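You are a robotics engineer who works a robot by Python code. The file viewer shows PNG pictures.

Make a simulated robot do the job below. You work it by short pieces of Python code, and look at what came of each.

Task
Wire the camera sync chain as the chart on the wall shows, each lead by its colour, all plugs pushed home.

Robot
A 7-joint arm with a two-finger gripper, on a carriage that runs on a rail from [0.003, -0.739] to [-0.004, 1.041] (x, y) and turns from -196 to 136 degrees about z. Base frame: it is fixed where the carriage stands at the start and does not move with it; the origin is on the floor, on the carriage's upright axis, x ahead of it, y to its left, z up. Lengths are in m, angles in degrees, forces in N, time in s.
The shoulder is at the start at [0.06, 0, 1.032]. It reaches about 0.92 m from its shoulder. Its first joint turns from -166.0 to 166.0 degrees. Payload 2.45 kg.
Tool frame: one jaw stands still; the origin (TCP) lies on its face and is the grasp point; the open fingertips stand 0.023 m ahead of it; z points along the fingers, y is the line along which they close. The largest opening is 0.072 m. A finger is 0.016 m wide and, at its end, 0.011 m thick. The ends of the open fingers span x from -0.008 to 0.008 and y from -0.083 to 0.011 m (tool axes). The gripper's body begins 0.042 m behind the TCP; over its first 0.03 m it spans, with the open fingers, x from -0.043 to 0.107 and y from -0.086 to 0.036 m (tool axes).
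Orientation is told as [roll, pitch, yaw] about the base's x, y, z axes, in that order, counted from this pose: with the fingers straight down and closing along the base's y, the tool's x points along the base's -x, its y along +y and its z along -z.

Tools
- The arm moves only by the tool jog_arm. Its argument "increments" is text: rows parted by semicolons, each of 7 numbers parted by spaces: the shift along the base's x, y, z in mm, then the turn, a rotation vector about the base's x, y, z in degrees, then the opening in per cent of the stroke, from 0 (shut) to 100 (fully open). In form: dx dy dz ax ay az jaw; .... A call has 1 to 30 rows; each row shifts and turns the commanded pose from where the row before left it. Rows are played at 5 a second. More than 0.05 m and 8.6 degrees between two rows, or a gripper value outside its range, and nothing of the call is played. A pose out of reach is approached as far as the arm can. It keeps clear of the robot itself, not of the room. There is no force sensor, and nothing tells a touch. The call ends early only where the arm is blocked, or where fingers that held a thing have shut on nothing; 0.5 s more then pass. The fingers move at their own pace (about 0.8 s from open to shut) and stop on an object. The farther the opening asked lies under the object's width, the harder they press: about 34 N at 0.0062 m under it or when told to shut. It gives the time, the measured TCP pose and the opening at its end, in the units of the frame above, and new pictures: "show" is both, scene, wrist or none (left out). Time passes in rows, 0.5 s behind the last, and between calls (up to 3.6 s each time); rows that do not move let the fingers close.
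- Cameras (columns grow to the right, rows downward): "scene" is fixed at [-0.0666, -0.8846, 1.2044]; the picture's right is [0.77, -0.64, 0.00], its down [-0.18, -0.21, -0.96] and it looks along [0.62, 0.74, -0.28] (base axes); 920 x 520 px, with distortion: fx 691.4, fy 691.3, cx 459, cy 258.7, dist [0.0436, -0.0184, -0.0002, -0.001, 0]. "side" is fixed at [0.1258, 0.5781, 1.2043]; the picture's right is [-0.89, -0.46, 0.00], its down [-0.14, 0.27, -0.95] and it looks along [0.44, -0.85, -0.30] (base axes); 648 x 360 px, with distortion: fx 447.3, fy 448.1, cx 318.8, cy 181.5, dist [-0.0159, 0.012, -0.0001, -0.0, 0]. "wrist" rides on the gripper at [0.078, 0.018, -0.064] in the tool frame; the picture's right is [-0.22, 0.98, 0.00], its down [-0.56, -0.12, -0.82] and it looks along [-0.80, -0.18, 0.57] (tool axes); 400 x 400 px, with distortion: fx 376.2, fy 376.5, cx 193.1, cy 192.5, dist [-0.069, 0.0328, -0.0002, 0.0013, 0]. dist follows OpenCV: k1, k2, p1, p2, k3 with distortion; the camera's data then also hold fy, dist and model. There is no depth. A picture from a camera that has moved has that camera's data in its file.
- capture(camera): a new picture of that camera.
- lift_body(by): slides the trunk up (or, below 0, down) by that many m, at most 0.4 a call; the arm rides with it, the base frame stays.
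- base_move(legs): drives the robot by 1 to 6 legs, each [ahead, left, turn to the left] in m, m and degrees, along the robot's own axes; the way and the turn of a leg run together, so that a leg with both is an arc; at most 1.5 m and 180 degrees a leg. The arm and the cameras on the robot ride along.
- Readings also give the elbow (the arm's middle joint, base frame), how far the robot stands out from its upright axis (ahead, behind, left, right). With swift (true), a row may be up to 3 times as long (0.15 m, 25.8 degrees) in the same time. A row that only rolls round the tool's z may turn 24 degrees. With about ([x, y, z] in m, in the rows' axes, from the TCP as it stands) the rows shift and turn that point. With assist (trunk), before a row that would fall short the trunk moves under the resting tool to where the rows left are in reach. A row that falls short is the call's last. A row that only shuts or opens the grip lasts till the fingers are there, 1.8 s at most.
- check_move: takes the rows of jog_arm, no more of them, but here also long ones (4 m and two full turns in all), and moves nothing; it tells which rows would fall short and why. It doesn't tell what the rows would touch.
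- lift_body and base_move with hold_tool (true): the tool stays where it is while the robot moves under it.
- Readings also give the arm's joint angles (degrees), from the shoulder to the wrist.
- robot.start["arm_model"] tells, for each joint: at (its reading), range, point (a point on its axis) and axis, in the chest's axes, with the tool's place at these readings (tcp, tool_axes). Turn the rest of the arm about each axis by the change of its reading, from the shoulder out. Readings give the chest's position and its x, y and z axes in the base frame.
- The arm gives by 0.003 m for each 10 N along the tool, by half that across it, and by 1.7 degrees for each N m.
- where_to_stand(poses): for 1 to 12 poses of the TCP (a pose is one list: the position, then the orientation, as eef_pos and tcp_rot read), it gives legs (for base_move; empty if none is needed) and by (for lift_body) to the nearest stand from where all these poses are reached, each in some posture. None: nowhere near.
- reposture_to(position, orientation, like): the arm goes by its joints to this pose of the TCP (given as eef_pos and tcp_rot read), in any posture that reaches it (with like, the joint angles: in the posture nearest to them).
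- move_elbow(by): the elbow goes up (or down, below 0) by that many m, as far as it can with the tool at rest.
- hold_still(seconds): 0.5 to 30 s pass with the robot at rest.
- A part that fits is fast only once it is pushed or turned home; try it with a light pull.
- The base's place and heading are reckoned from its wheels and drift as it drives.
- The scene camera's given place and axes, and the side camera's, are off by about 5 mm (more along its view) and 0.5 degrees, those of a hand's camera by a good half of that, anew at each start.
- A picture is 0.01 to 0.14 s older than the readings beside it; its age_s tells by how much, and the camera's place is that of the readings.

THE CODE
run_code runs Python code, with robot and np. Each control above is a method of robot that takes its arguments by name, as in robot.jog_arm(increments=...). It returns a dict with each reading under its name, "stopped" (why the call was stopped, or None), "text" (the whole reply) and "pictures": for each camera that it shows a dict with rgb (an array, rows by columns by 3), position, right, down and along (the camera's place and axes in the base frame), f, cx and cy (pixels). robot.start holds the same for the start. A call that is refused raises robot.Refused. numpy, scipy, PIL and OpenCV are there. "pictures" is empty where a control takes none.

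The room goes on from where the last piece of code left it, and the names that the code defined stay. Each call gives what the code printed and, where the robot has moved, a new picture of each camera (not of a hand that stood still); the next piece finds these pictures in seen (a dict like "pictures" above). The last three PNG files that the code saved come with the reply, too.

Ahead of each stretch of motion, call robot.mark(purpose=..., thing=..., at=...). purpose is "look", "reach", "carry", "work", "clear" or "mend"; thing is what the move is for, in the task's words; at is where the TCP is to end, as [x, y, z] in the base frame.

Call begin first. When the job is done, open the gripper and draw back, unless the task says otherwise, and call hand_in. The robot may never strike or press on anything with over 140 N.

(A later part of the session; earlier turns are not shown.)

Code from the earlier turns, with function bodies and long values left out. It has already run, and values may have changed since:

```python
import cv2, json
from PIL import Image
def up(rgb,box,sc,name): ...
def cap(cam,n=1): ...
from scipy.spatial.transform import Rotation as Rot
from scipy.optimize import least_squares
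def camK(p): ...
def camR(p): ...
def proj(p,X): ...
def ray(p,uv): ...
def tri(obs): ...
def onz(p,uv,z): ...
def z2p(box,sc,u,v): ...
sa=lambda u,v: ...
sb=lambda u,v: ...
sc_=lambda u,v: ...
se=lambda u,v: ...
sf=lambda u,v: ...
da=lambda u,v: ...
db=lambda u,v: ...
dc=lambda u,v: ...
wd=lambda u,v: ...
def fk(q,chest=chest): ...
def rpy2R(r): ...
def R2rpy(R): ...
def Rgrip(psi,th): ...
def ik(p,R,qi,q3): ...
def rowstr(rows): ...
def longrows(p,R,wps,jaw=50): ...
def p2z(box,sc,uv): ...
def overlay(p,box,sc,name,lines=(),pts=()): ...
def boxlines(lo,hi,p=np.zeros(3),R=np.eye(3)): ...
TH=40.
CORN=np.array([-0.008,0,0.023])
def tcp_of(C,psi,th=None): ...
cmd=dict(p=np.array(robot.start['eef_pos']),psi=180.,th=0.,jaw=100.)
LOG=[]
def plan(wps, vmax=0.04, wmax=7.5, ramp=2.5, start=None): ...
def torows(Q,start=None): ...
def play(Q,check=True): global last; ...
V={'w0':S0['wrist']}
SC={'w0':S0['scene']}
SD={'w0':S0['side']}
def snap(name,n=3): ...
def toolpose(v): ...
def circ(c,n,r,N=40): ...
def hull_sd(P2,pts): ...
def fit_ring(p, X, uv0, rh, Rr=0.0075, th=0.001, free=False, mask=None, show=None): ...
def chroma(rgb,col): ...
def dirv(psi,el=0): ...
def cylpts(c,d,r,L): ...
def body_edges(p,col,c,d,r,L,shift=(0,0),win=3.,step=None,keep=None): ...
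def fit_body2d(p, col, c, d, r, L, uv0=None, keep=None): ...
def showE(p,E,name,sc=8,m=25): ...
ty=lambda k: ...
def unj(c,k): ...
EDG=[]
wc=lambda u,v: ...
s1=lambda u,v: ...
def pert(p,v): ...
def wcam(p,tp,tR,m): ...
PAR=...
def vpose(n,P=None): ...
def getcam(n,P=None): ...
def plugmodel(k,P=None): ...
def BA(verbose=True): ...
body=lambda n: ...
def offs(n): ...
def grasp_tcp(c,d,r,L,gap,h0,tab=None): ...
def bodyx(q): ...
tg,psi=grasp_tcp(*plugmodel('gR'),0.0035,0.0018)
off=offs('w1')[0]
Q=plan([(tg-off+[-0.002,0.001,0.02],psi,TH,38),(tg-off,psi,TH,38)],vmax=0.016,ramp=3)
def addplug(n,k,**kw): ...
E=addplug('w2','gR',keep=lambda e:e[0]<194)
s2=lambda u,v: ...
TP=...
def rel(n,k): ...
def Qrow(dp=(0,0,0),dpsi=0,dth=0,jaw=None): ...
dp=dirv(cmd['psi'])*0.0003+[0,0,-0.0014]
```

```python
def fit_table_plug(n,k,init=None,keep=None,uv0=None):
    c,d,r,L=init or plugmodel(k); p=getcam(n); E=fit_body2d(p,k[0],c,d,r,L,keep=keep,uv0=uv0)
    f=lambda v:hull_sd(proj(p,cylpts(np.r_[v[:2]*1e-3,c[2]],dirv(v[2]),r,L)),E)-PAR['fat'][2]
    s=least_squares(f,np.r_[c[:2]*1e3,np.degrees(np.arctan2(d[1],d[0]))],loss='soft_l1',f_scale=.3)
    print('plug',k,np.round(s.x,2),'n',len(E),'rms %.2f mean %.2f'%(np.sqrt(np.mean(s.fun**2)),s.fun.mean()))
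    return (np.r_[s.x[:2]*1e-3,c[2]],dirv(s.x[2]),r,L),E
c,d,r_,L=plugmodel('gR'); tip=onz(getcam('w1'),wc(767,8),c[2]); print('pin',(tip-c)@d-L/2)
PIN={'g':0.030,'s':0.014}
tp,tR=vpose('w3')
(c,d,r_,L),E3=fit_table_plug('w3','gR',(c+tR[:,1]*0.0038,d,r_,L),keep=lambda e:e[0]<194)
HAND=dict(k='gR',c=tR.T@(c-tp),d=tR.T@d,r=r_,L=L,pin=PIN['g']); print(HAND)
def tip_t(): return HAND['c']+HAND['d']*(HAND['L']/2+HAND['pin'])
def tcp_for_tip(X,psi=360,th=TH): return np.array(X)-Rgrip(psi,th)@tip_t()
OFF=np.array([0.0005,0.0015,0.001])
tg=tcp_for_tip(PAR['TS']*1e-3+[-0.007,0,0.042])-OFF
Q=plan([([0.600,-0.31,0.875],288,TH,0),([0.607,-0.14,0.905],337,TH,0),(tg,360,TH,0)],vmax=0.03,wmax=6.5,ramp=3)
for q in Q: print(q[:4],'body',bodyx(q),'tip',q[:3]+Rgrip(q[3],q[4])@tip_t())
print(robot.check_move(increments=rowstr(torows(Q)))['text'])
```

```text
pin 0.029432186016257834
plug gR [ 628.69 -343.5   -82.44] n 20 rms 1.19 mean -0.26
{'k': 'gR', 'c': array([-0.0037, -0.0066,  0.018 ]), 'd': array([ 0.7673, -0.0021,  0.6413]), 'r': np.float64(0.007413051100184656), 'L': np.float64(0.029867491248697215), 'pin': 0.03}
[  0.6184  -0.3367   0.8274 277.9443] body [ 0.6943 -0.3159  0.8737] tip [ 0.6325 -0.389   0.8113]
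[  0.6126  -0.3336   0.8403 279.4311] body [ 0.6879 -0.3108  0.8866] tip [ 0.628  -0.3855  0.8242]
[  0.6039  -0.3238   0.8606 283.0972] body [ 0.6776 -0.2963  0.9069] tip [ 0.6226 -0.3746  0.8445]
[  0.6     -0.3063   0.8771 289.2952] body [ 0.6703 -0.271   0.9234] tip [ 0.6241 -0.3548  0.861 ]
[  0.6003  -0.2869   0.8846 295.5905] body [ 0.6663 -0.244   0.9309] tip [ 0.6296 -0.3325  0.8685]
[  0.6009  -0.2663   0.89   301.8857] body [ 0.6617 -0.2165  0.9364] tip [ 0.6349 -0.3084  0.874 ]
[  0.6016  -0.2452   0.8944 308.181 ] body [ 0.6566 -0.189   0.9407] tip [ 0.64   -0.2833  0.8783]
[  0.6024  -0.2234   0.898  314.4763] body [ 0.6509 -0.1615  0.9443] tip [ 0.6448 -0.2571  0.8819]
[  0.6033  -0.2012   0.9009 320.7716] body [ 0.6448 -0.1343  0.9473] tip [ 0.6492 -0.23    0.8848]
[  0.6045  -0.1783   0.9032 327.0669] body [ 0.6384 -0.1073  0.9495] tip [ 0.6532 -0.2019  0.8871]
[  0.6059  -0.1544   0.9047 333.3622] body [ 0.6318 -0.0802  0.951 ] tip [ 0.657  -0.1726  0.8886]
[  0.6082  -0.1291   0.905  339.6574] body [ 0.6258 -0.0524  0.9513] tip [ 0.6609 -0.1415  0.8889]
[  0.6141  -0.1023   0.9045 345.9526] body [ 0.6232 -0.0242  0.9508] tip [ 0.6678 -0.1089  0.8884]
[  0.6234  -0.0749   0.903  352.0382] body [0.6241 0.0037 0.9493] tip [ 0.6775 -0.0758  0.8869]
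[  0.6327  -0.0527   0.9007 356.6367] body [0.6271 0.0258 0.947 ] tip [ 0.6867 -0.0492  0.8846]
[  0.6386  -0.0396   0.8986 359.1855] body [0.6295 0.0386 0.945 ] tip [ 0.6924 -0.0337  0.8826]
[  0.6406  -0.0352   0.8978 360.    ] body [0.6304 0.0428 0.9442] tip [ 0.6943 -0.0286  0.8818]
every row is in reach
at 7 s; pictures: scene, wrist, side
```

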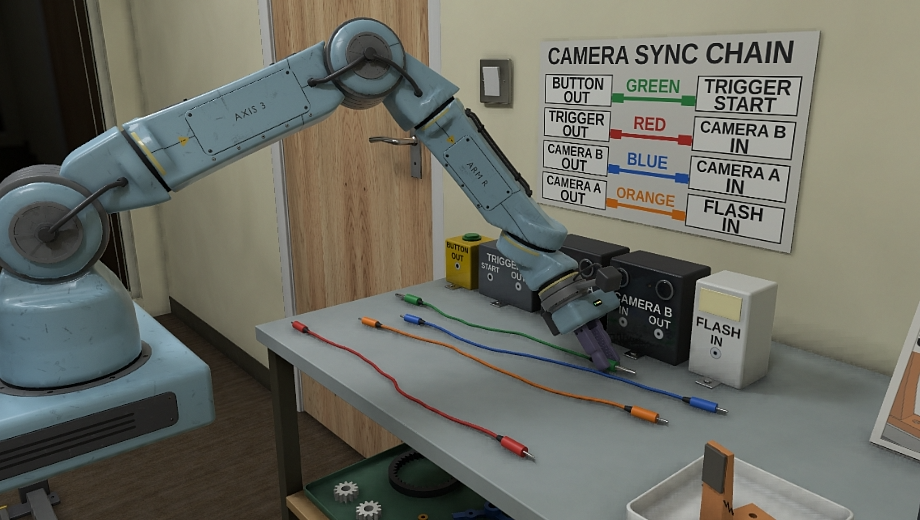

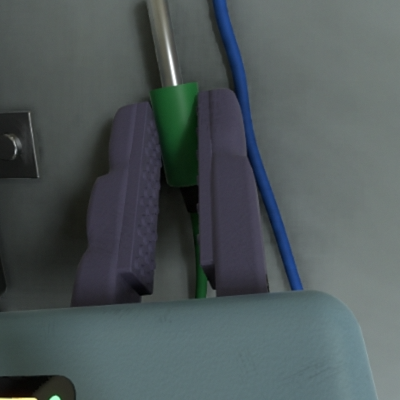

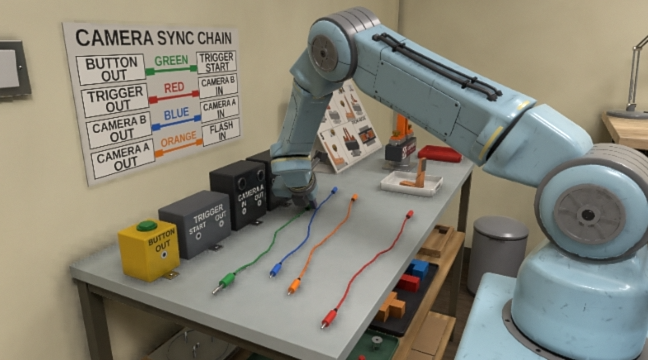

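```python
robot.mark(purpose='carry',thing='green plug to TRIGGER START',at=[float(v) for v in tcp_for_tip(PAR['TS']*1e-3+[-0.003,0,0])])
play(Q,False); snap('w4'); print(offs('w4'))
up(V['w4']['rgb'],(0,0,400,400),3,'a.png'); up(SC['w4']['rgb'],(380,190,560,370),6,'b.png'); showE(V['w3'],E3,'c.png',6)
```

```text
rows 17 t 10.7 stopped None pos [0.6407, -0.0331, 0.8983] err mm [0.1 2.1 0.5] deg [-0.15 -0.    0.17] open 0.0136 q [-33.8, 56.2, -55.0, 114.4, -44.7, -48.5, -89.7] chest [-0.0003, -0.0004, 1.0312]
(array([ 0.0011,  0.0019, -0.0008]), array([-0.221 ,  0.0226,  0.0239]))
at 15 s; pictures: scene, wrist, side, a.png, b.png, c.png
```

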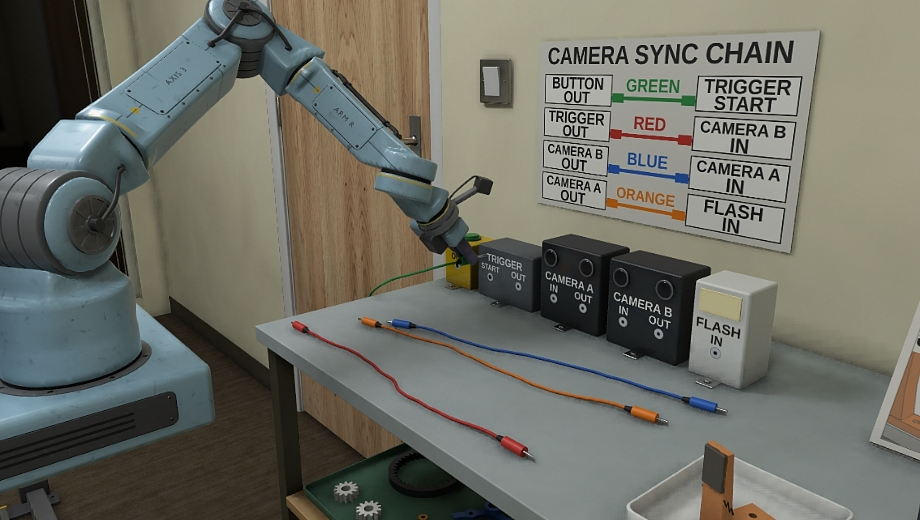

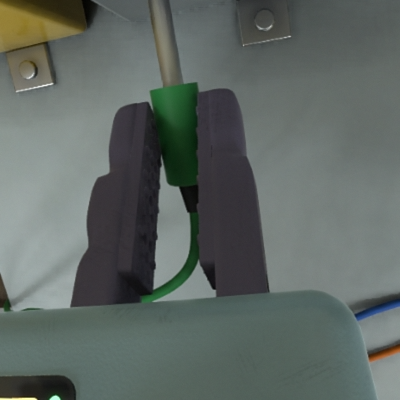

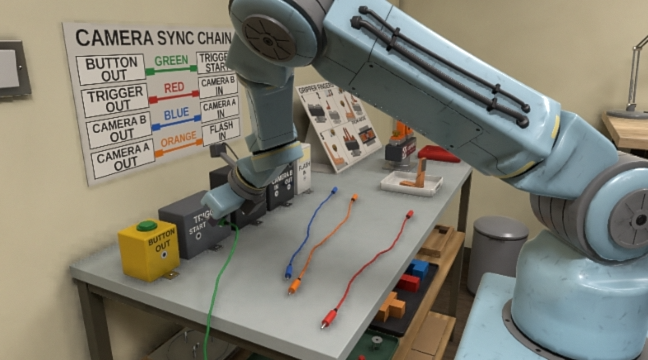

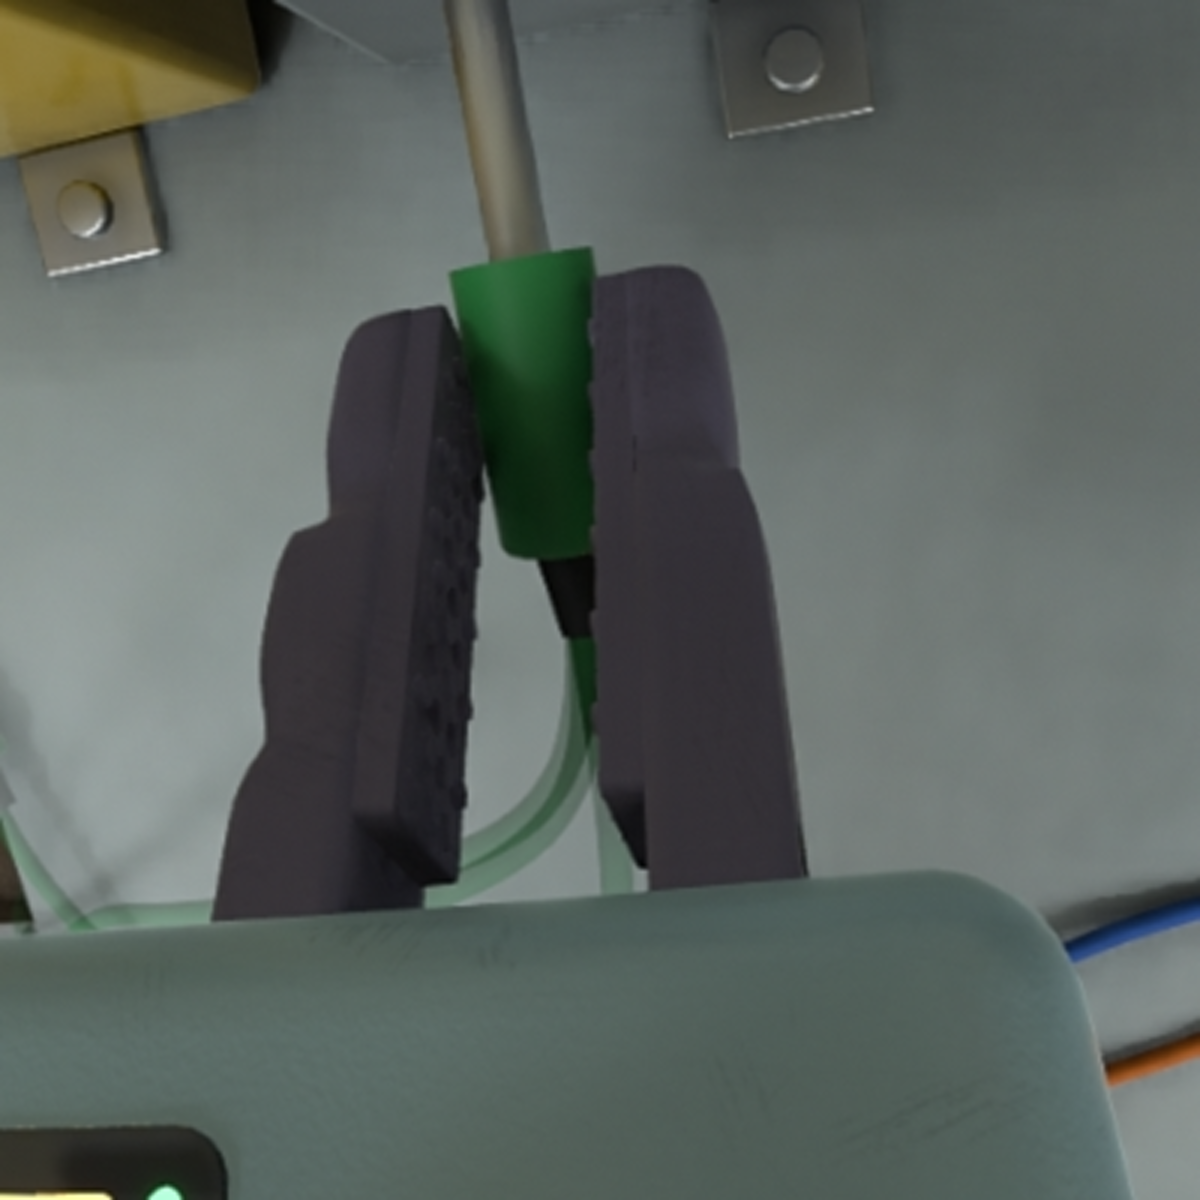

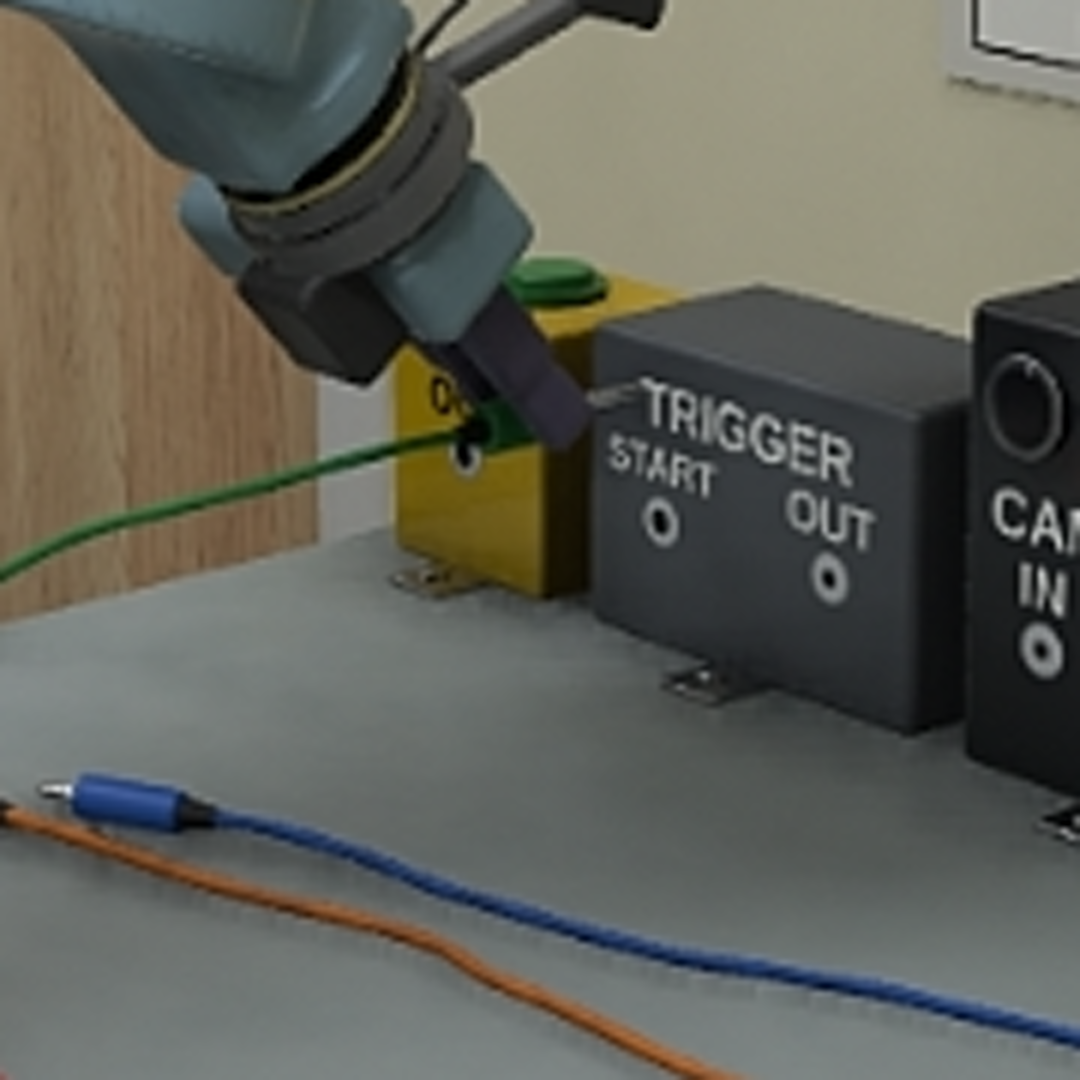

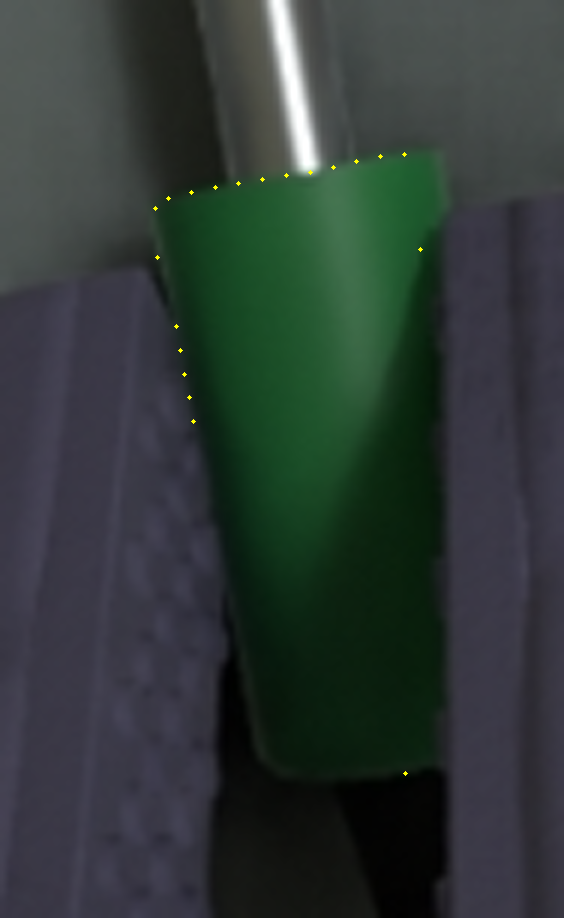

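```python
snap('w4b')
cs=dict(getcam('scene'),rgb=SC['w4b']['rgb']); cd=dict(getcam('side'),rgb=SD['w4b']['rgb']); cw=getcam('w4b')
up(cs['rgb'],(240,220,520,440),5,'a.png'); up(cd['rgb'],(60,190,360,360),5,'b.png'); up(cw['rgb'],(0,150,260,330),5,'c.png')
ch=chroma(cs['rgb'],'g'); A=[]
for u in range(371,455,4):
    col=ch[258:299,u]; j=col.argmax(); w=np.clip(col-0.6*col[j],0,None); w[np.abs(np.arange(len(col))-j)>4]=0; A.append((u,258+(w*np.arange(len(col))).sum()/w.sum()))
a=cd['rgb'].astype(float); ch=a[...,1]-a[...,0]; Bp=[]
for v in range(224,359):
    row=ch[v,198:245]; j=row.argmax(); w=np.clip(row-0.5*row[j],0,None); w[np.abs(np.arange(len(row))-j)>4]=0; Bp.append((198+(w*np.arange(len(row))).sum()/max(w.sum(),1e-6),v))
for uv in A:
    best=min((tri([(cs,uv),(cd,b)]) for b in Bp),key=lambda t:np.abs(t[1][0]).sum()); print(np.round(uv,1),best)
tabz=PAR['tab'][0]*1e-3
print('corner',onz(cs,(256,326),tabz),'left edge',onz(cd,(70,266),tabz),onz(cd,(210,314),tabz),'front edge',onz(cs,(535,518),tabz))
```

```text
[371.  292.1] (array([0.5493, 0.1197, 0.8078]), [array([-0. ,  0.1]), array([-0. , -0.1])])
[375.  288.2] (array([0.5522, 0.1102, 0.8173]), [array([ 0. , -0.1]), array([0. , 0.1])])
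[379.  285.3] (array([0.5553, 0.1015, 0.8242]), [array([ 0.1, -0.1]), array([0.1, 0.1])])
[383.  283.1] (array([0.5586, 0.0933, 0.8296]), [array([ 0.1, -0.1]), array([0.1, 0.1])])
[387.  281.1] (array([0.5623, 0.0862, 0.8341]), [array([ 0., -0.]), array([0., 0.])])
[391.  279.1] (array([0.5656, 0.0785, 0.8387]), [array([-0. ,  0.1]), array([-0. , -0.1])])
[395.  277.7] (array([0.5672, 0.0681, 0.8438]), [array([ 0. , -0.1]), array([0. , 0.1])])
[399.  276.5] (array([0.5686, 0.0579, 0.848 ]), [array([-0.,  0.]), array([-0., -0.])])
[403.  275.5] (array([0.57  , 0.0476, 0.852 ]), [array([ 0., -0.]), array([0., 0.])])
[407.  274.5] (array([0.5723, 0.0391, 0.8552]), [array([-0. ,  0.1]), array([-0. , -0.1])])
[411.  273.5] (array([0.5749, 0.0309, 0.8584]), [array([-0. ,  0.1]), array([-0. , -0.1])])
[415.  272.5] (array([0.5774, 0.0227, 0.8617]), [array([-0.,  0.]), array([-0., -0.])])
[419.  271.5] (array([0.5801, 0.0147, 0.8649]), [array([ 0.1, -0.1]), array([0.1, 0.1])])
[423.  270.5] (array([0.5834, 0.0079, 0.8674]), [array([-0.,  0.]), array([-0., -0.])])
[427.  269.2] (array([0.5864, 0.0004, 0.871 ]), [array([ 0.1, -0.2]), array([0.1, 0.2])])
[431.  268.1] (array([ 0.5898, -0.0061,  0.8736]), [array([ 0. , -0.1]), array([0. , 0.1])])
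[435.  266.8] (array([ 0.5936, -0.012 ,  0.8764]), [array([ 0. , -0.1]), array([0. , 0.1])])
[439.  265.7] (array([ 0.5981, -0.0174,  0.8789]), [array([ 0.1, -0.2]), array([0.1, 0.2])])
[443.  264.7] (array([ 0.6029, -0.0218,  0.8805]), [array([ 0. , -0.1]), array([0. , 0.1])])
[447.  259.9] (array([ 0.6098, -0.0222,  0.8852]), [array([-0.6,  1.2]), array([-0.5, -1.1])])
[451.  260.5] (array([ 0.6283, -0.0126,  0.8829]), [array([ 0.5, -1.1]), array([0.5, 1.1])])
corner [0.3319 0.1148 0.8009] left edge [0.8843 0.1247 0.8009] [0.5482 0.1229 0.8009] front edge [ 0.3267 -0.5071  0.8009]
at 15 s; pictures: a.png, b.png, c.png
```

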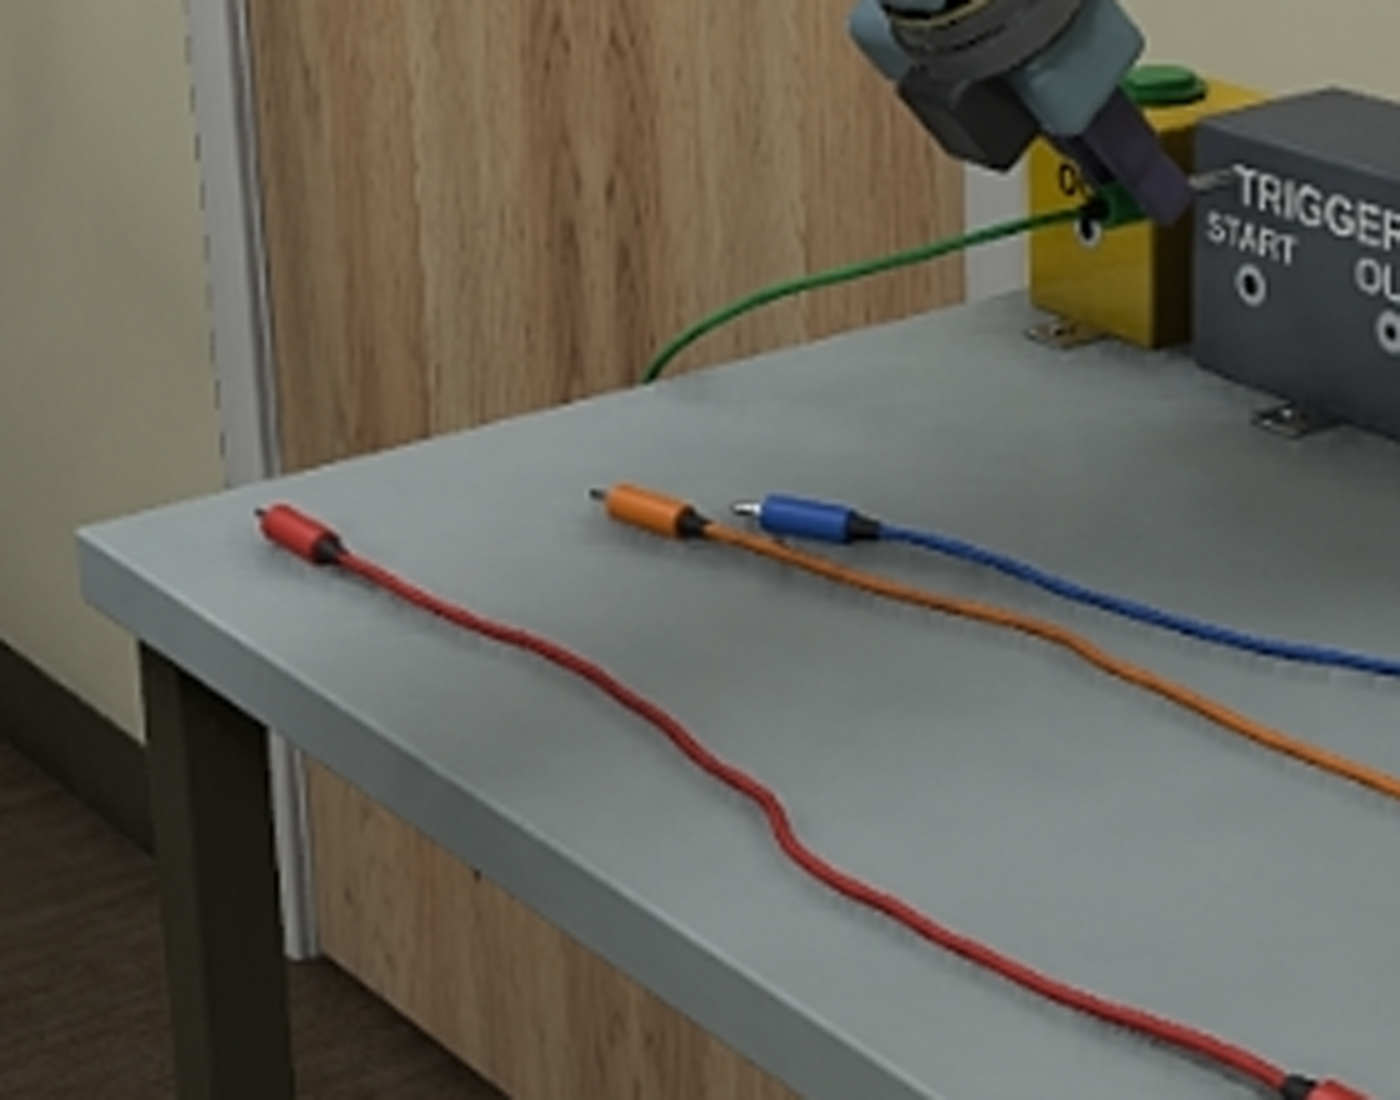

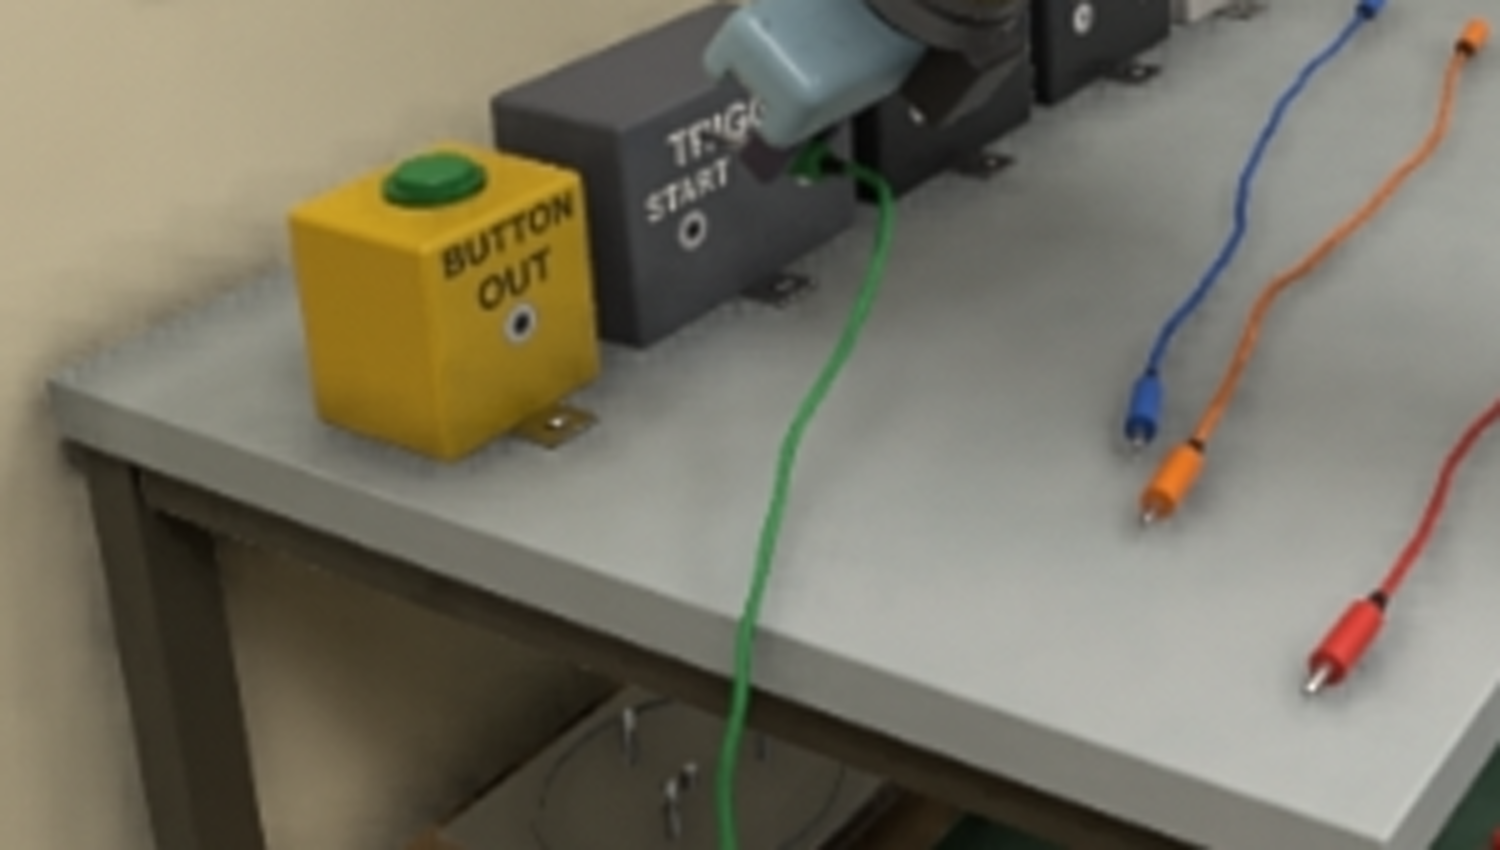

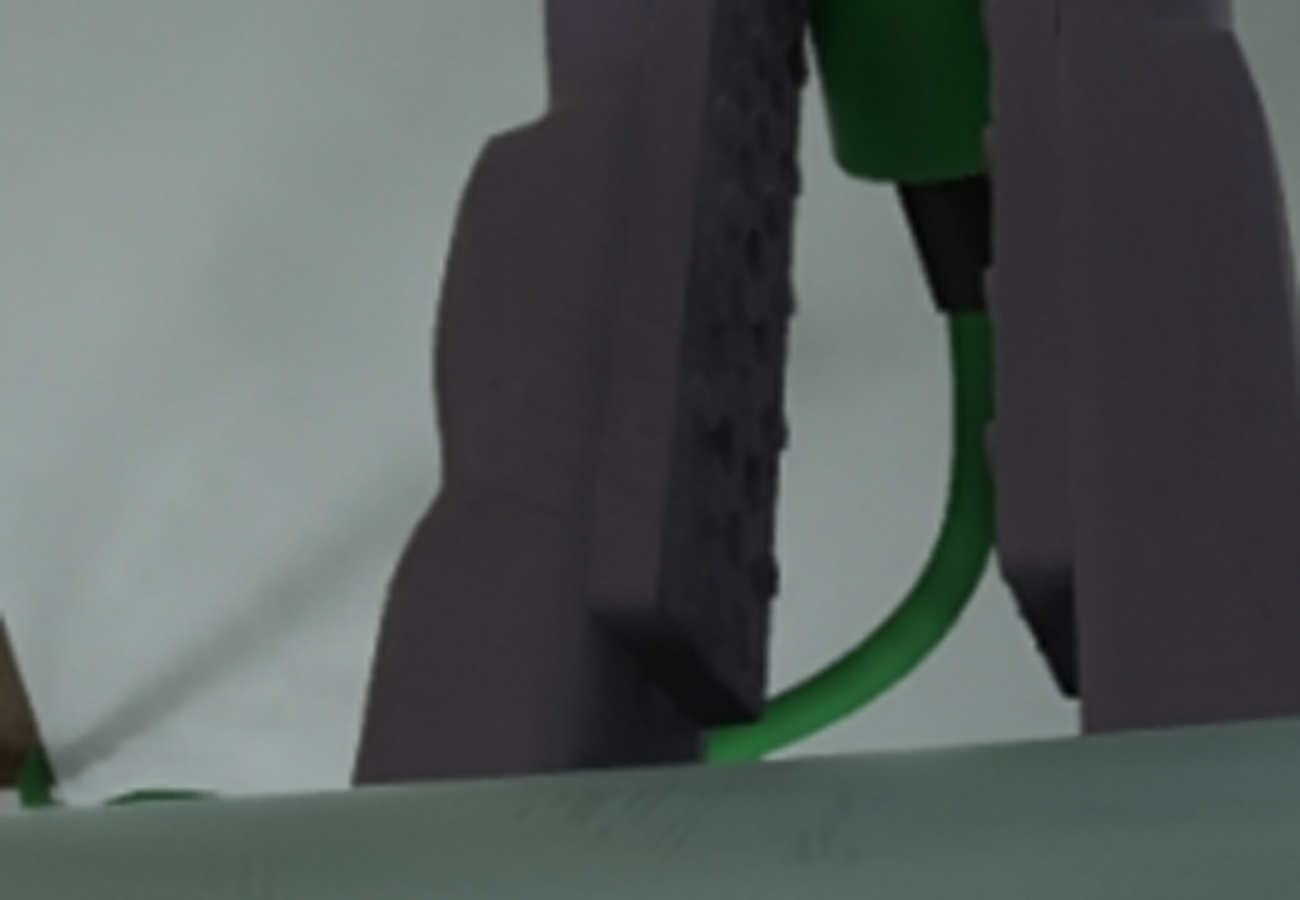

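```python
def topview(cam,z=None,name=None,marks=()):
    z=z or tabz+0.003; res=0.0006
    ys=np.arange(0.16,-0.62,-res); xs=np.arange(0.76,0.30,-res); Y,X=np.meshgrid(ys,xs)
    uv=proj(cam,np.c_[X.ravel(),Y.ravel(),np.full(X.size,z)]).reshape(*X.shape,2).astype(np.float32)
    im=cv2.remap(cam['rgb'],uv[...,0],uv[...,1],cv2.INTER_CUBIC)
    for y in np.arange(0.15,-0.62,-0.05):
        u=int((0.16-y)/res); im[:,u]=im[:,u]*.6+100; cv2.putText(im,'%.2f'%y,(u+2,12),0,.4,(255,255,0))
    for x in np.arange(0.75,0.3,-0.05):
        v=min(int((0.76-x)/res),im.shape[0]-1); im[v]=im[v]*.6+100; cv2.putText(im,'%.2f'%x,(2,v+12),0,.4,(255,255,0))
    for L in marks: cv2.polylines(im,[np.c_[(0.16-L[:,1])/res,(0.76-L[:,0])/res].astype(np.int32)],False,(255,0,255),1,cv2.LINE_AA)
    if name: Image.fromarray(im).save(name)
    return im
topview(cs,name='a.png');
```

```text
at 15 s; pictures: a.png
```

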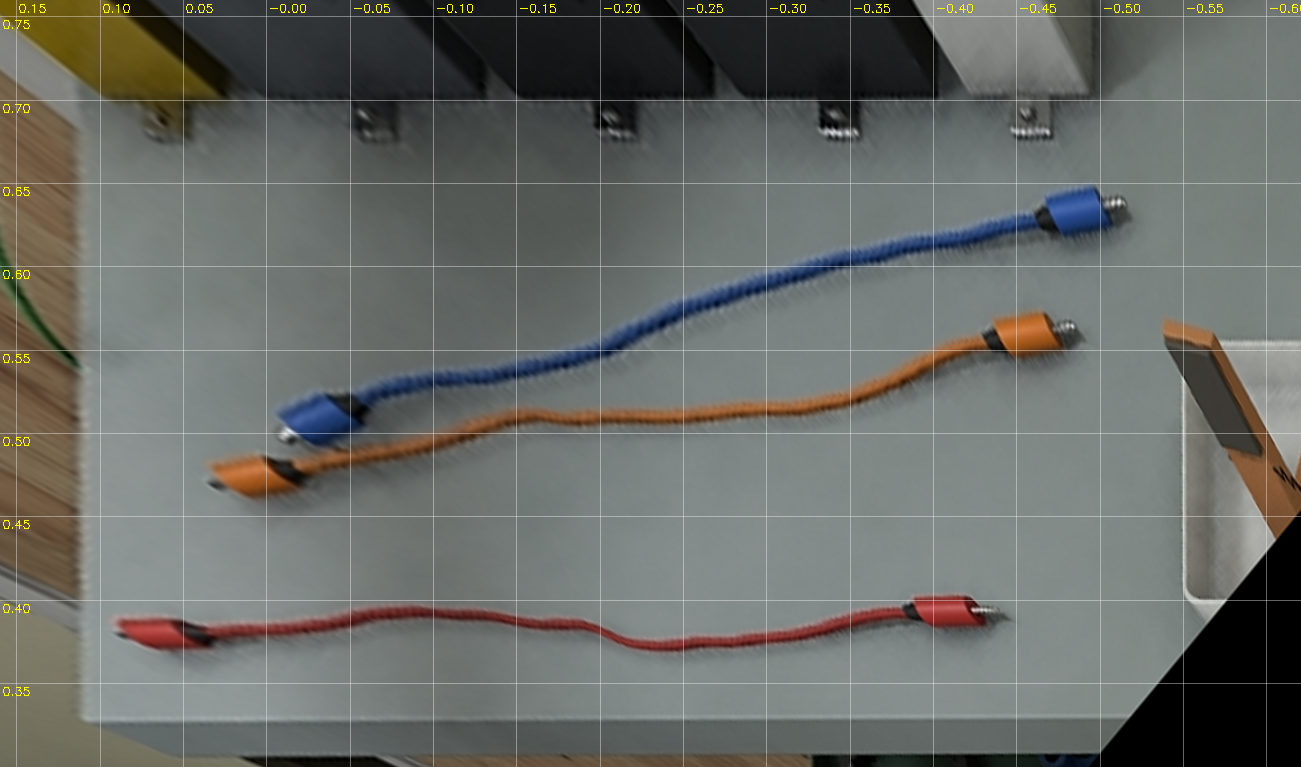

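```python
def tcp_for_body(X,psi): return np.array(X)-Rgrip(psi,TH)@HAND['c']
tg=tcp_for_body([0.6265,-0.338,tabz+HAND['r']+0.003],281)-OFF
Q=plan([([0.612,-0.16,0.915],305,TH,0),([0.611,-0.28,0.875],283,TH,0),(tg,281,TH,0)],vmax=0.02,wmax=6.5,ramp=3)
print(len(Q),np.round([bodyx(q) for q in Q][-9:],3),max((q[:3]+Rgrip(q[3],q[4])@tip_t())[0] for q in Q))
robot.mark(purpose='mend',thing='green lead back onto the table',at=[float(v) for v in tg])
play(Q); snap('w5'); print(offs('w5'))
cs=dict(getcam('scene'),rgb=cap('scene')['rgb']); topview(cs,name='a.png');
```

```text
22 [[ 0.681 -0.195  0.945]
 [ 0.683 -0.217  0.937]
 [ 0.684 -0.237  0.929]
 [ 0.685 -0.256  0.919]
 [ 0.686 -0.273  0.908]
 [ 0.688 -0.289  0.895]
 [ 0.691 -0.3    0.883]
 [ 0.692 -0.306  0.875]
 [ 0.692 -0.307  0.873]] 0.6937594873094142
rows 22 t 19.6 stopped None pos [0.6171, -0.3298, 0.826] err mm [-0.8  2.3 -0.5] deg [-0.05 -0.24  0.29] open 0.0136 q [8.9, 60.3, -21.2, 88.5, -59.5, 24.0, -75.0] chest [-0.0001, 0.0012, 1.0319]
(array([-0.0003,  0.002 , -0.0001]), array([-0.1075, -0.0996,  0.1577]))
at 20 s; pictures: scene, wrist, side, a.png
```

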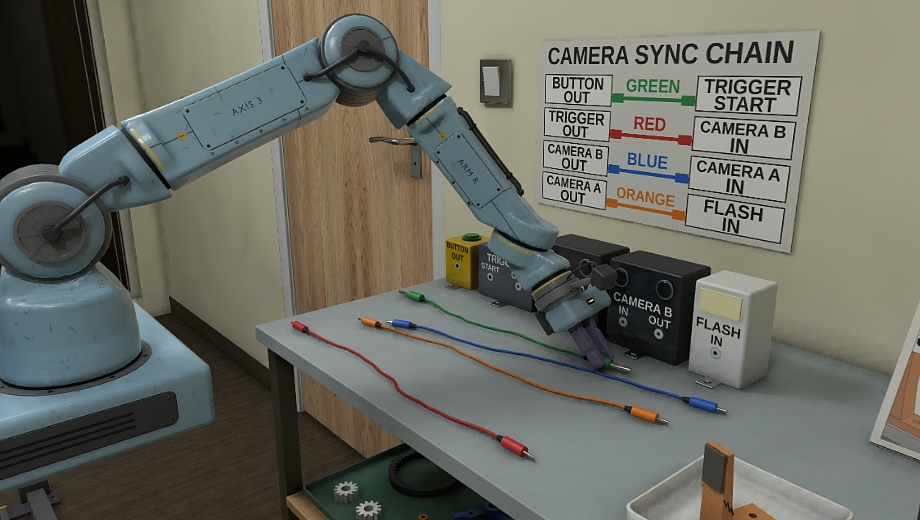

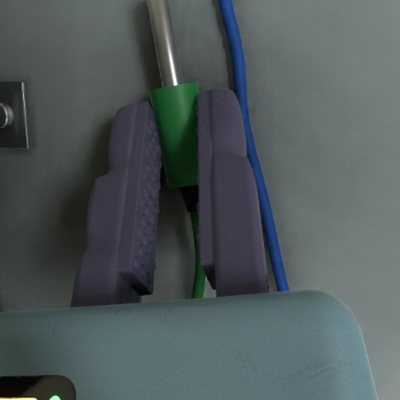

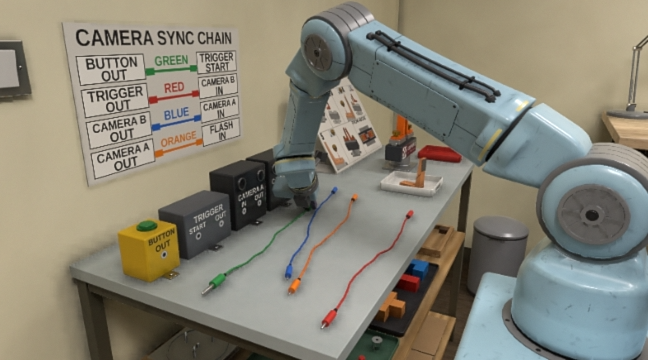

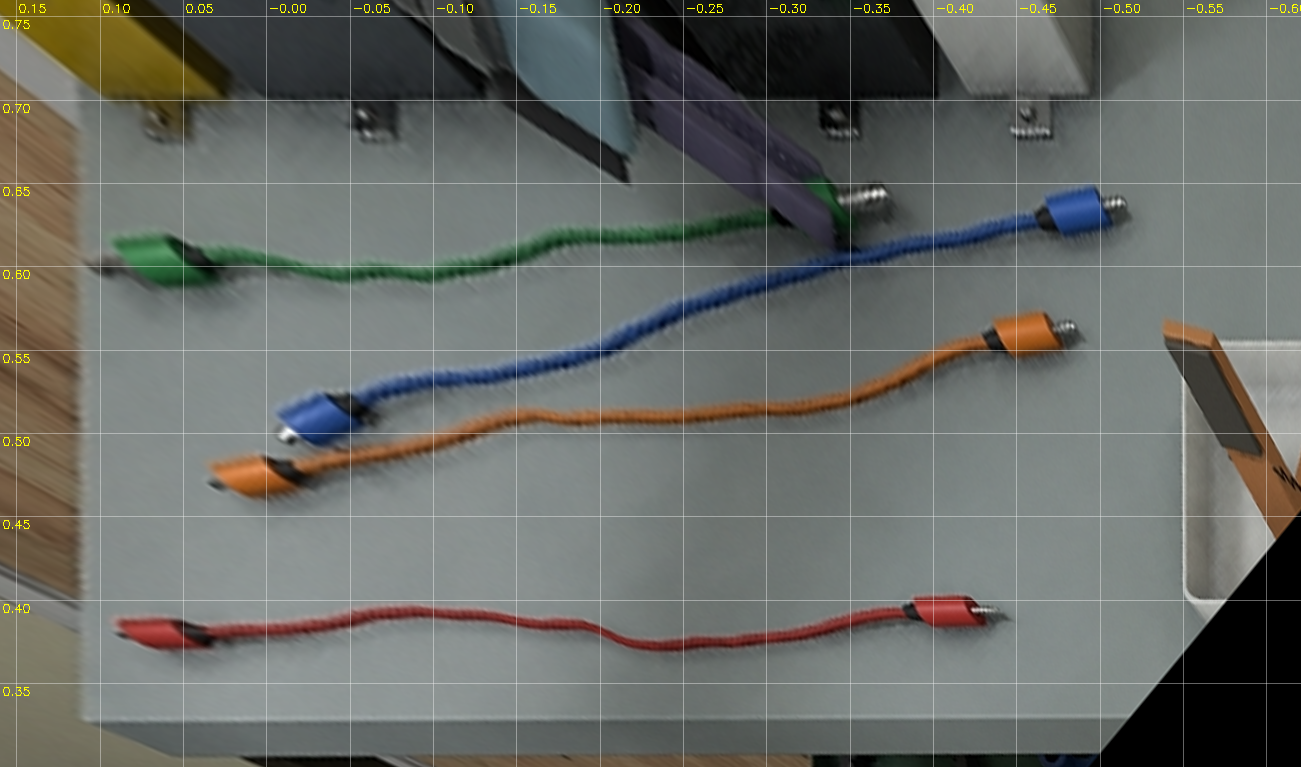

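```python
def locate(k,guess,cams=('scene','side')):
    r,L=(PAR['dim'][:2] if k[0]=='g' else PAR['dim'][2:])*1e-3; z=PAR['tab'][0]*1e-3+r
    c=np.r_[guess[:2],z]; obs=[]
    for cn in cams:
        p=dict(getcam(cn),rgb=cap(cn,2)['rgb'])
        try: obs.append((cn,p,fit_body2d(p,k[0],c,dirv(guess[2]),r,L)))
        except Exception as e: print(cn,'failed',e)
    s=least_squares(lambda v:np.concatenate([hull_sd(proj(p,cylpts(np.r_[v[:2]*1e-3,z],dirv(v[2]),r,L)),E) for _,p,E in obs]),np.r_[c[:2]*1e3,guess[2]],loss='soft_l1',f_scale=.4)
    print(k,np.round(s.x,1),'n',[len(o[2]) for o in obs],'rms %.2f'%np.sqrt(np.mean(s.fun**2)))
    PAR[k]=s.x
    for cn,p,E in obs: EDG.append((cn,k,E,1.2))
    return plugmodel(k)
m=locate('gL2',[0.598,0.057,92])
robot.mark(purpose='mend',thing='green lead back onto the table',at=[float(v) for v in cmd['p']+[0,0,-0.002]])
play([Qrow([0,0,-0.0022]),Qrow([0,0,-0.0022],jaw=38)],False)
tg,psi=grasp_tcp(*m,0.003,0.001)
Q=plan([(cmd['p']+[-0.012,0.008,0.035],283,TH,38),([0.585,-0.14,0.90],365,TH,38),(tg-OFF+[0,-0.004,0.035],psi,TH,38)],vmax=0.03,wmax=8,ramp=2.5)
print(len(Q),max(bodyx(q)[0] for q in Q))
robot.mark(purpose='reach',thing='green lead, left plug',at=[float(v) for v in tg])
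play(Q); snap('w6'); print(offs('w6'))
```

```text
gL2 [595.1  49.   96.4] n [33, 41] rms 0.20
rows 2 t 20.3 stopped None pos [0.6158, -0.3312, 0.8239] err mm [-2.1  0.9 -0.4] deg [-0.08 -0.09 -0.34] open 0.0275 q [9.0, 60.7, -21.0, 87.9, -59.3, 24.5, -75.1] chest [-0.0002, 0.0011, 1.0319]
26 0.6906647968175483
rows 26 t 26.0 stopped None pos [0.6046, 0.0376, 0.8572] err mm [-1.6  4.1 -1.5] deg [-0.31  0.04 -0.21] open 0.0275 q [-19.4, 63.5, -45.7, 92.2, -70.1, -102.4, -122.3] chest [-0.0002, 0.0012, 1.0322]
(array([-0.0006,  0.0026,  0.0008]), array([-0.2975, -0.0231, -0.1811]))
at 26 s; pictures: scene, wrist, side
```

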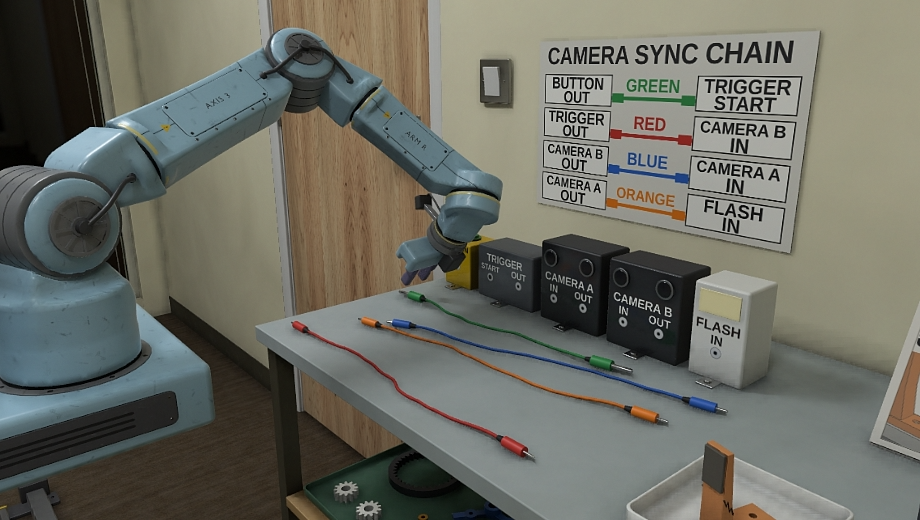

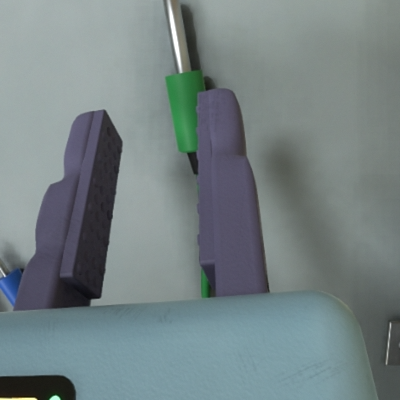

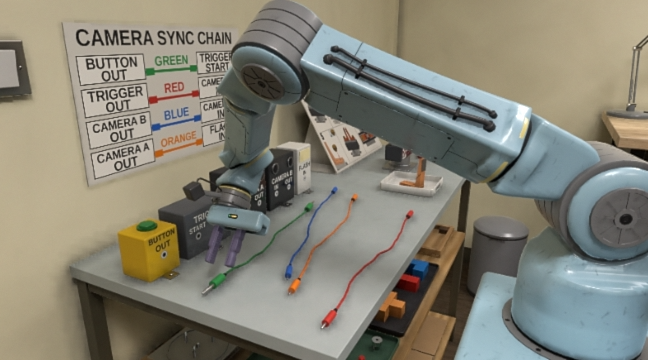

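```python
def posetable():
    for n in V:
        if n=='w0' or n.endswith('b'): continue
        c=V[n]['cmd']; r=[l[1] for l in LOG if np.allclose(l[0]['p'],c['p'])][-1]; a,b,_,_=fk(np.array(r['joint angles']),np.array(r['chest position']))
        Rc=Rgrip(c['psi'],c['th'])
        print(n,'cam',np.round(offs(n)[0]*1e3,1),np.round(offs(n)[1],2),'eef',np.round((V[n]['tp']-c['p'])*1e3,1),np.round(Rot.from_matrix(V[n]['tR']@Rc.T).as_rotvec(degrees=True),2),'fk',np.round((a-c['p'])*1e3,1),np.round(Rot.from_matrix(b@Rc.T).as_rotvec(degrees=True),2))
posetable()
def mosaic(items,sc,name,gain=1.):
    ims=[]
    for rgb,b in items:
        ims.append(cv2.resize(np.clip(rgb[b[1]:b[3],b[0]:b[2]]*gain,0,255).astype(np.uint8),None,fx=sc,fy=sc,interpolation=cv2.INTER_CUBIC))
    Image.fromarray(np.hstack(ims)).save(name)
mosaic([(V['w4b']['rgb'],(0,35,65,100)),(V['w4b']['rgb'],(232,0,297,65))],10,'a.png',1.3)
mosaic([(V['w2']['rgb'],(0,100,55,185)),(V['w3']['rgb'],(0,100,55,185)),(V['w5']['rgb'],(0,72,55,157))],8,'b.png',1.6)
up(SD['w6']['rgb'],(185,200,285,305),10,'c.png')
```

```text
w1 cam [0.1 2.1 0.7] [ 0.01  0.32 -0.11] eef [0.2 3.5 1.3] [ 0.08  0.17 -0.13] fk [ 0.3  3.  -0.3] [ 0.02  0.12 -0.14]
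w2 cam [1.2 1.6 1.9] [-0.02  0.16  0.29] eef [0.8 1.2 1. ] [-0.01  0.08  0.18] fk [-0.3  1.   0.6] [0.04 0.1  0.21]
w3 cam [0.7 1.6 1.5] [ 0.08  0.21 -0.12] eef [-0.6  0.2  1.4] [ 0.    0.   -0.06] fk [-0.9  1.2 -0.3] [ 0.07  0.15 -0.26]
w4 cam [ 1.1  1.9 -0.8] [-0.22  0.02  0.02] eef [0.1 2.1 0.5] [-0.15 -0.    0.17] fk [-0.6  1.  -1.6] [-0.02  0.01  0.04]
w5 cam [-0.3  2.  -0.1] [-0.11 -0.1   0.16] eef [-0.8  2.3 -0.5] [-0.05 -0.24  0.29] fk [-2.2  2.8 -1.8] [-0.11 -0.11  0.08]
w6 cam [-0.6  2.6  0.8] [-0.3  -0.02 -0.18] eef [-1.6  4.1 -1.5] [-0.31  0.04 -0.21] fk [-0.9  3.7 -0.7] [-0.22 -0.09 -0.31]
at 26 s; pictures: a.png, b.png, c.png
```

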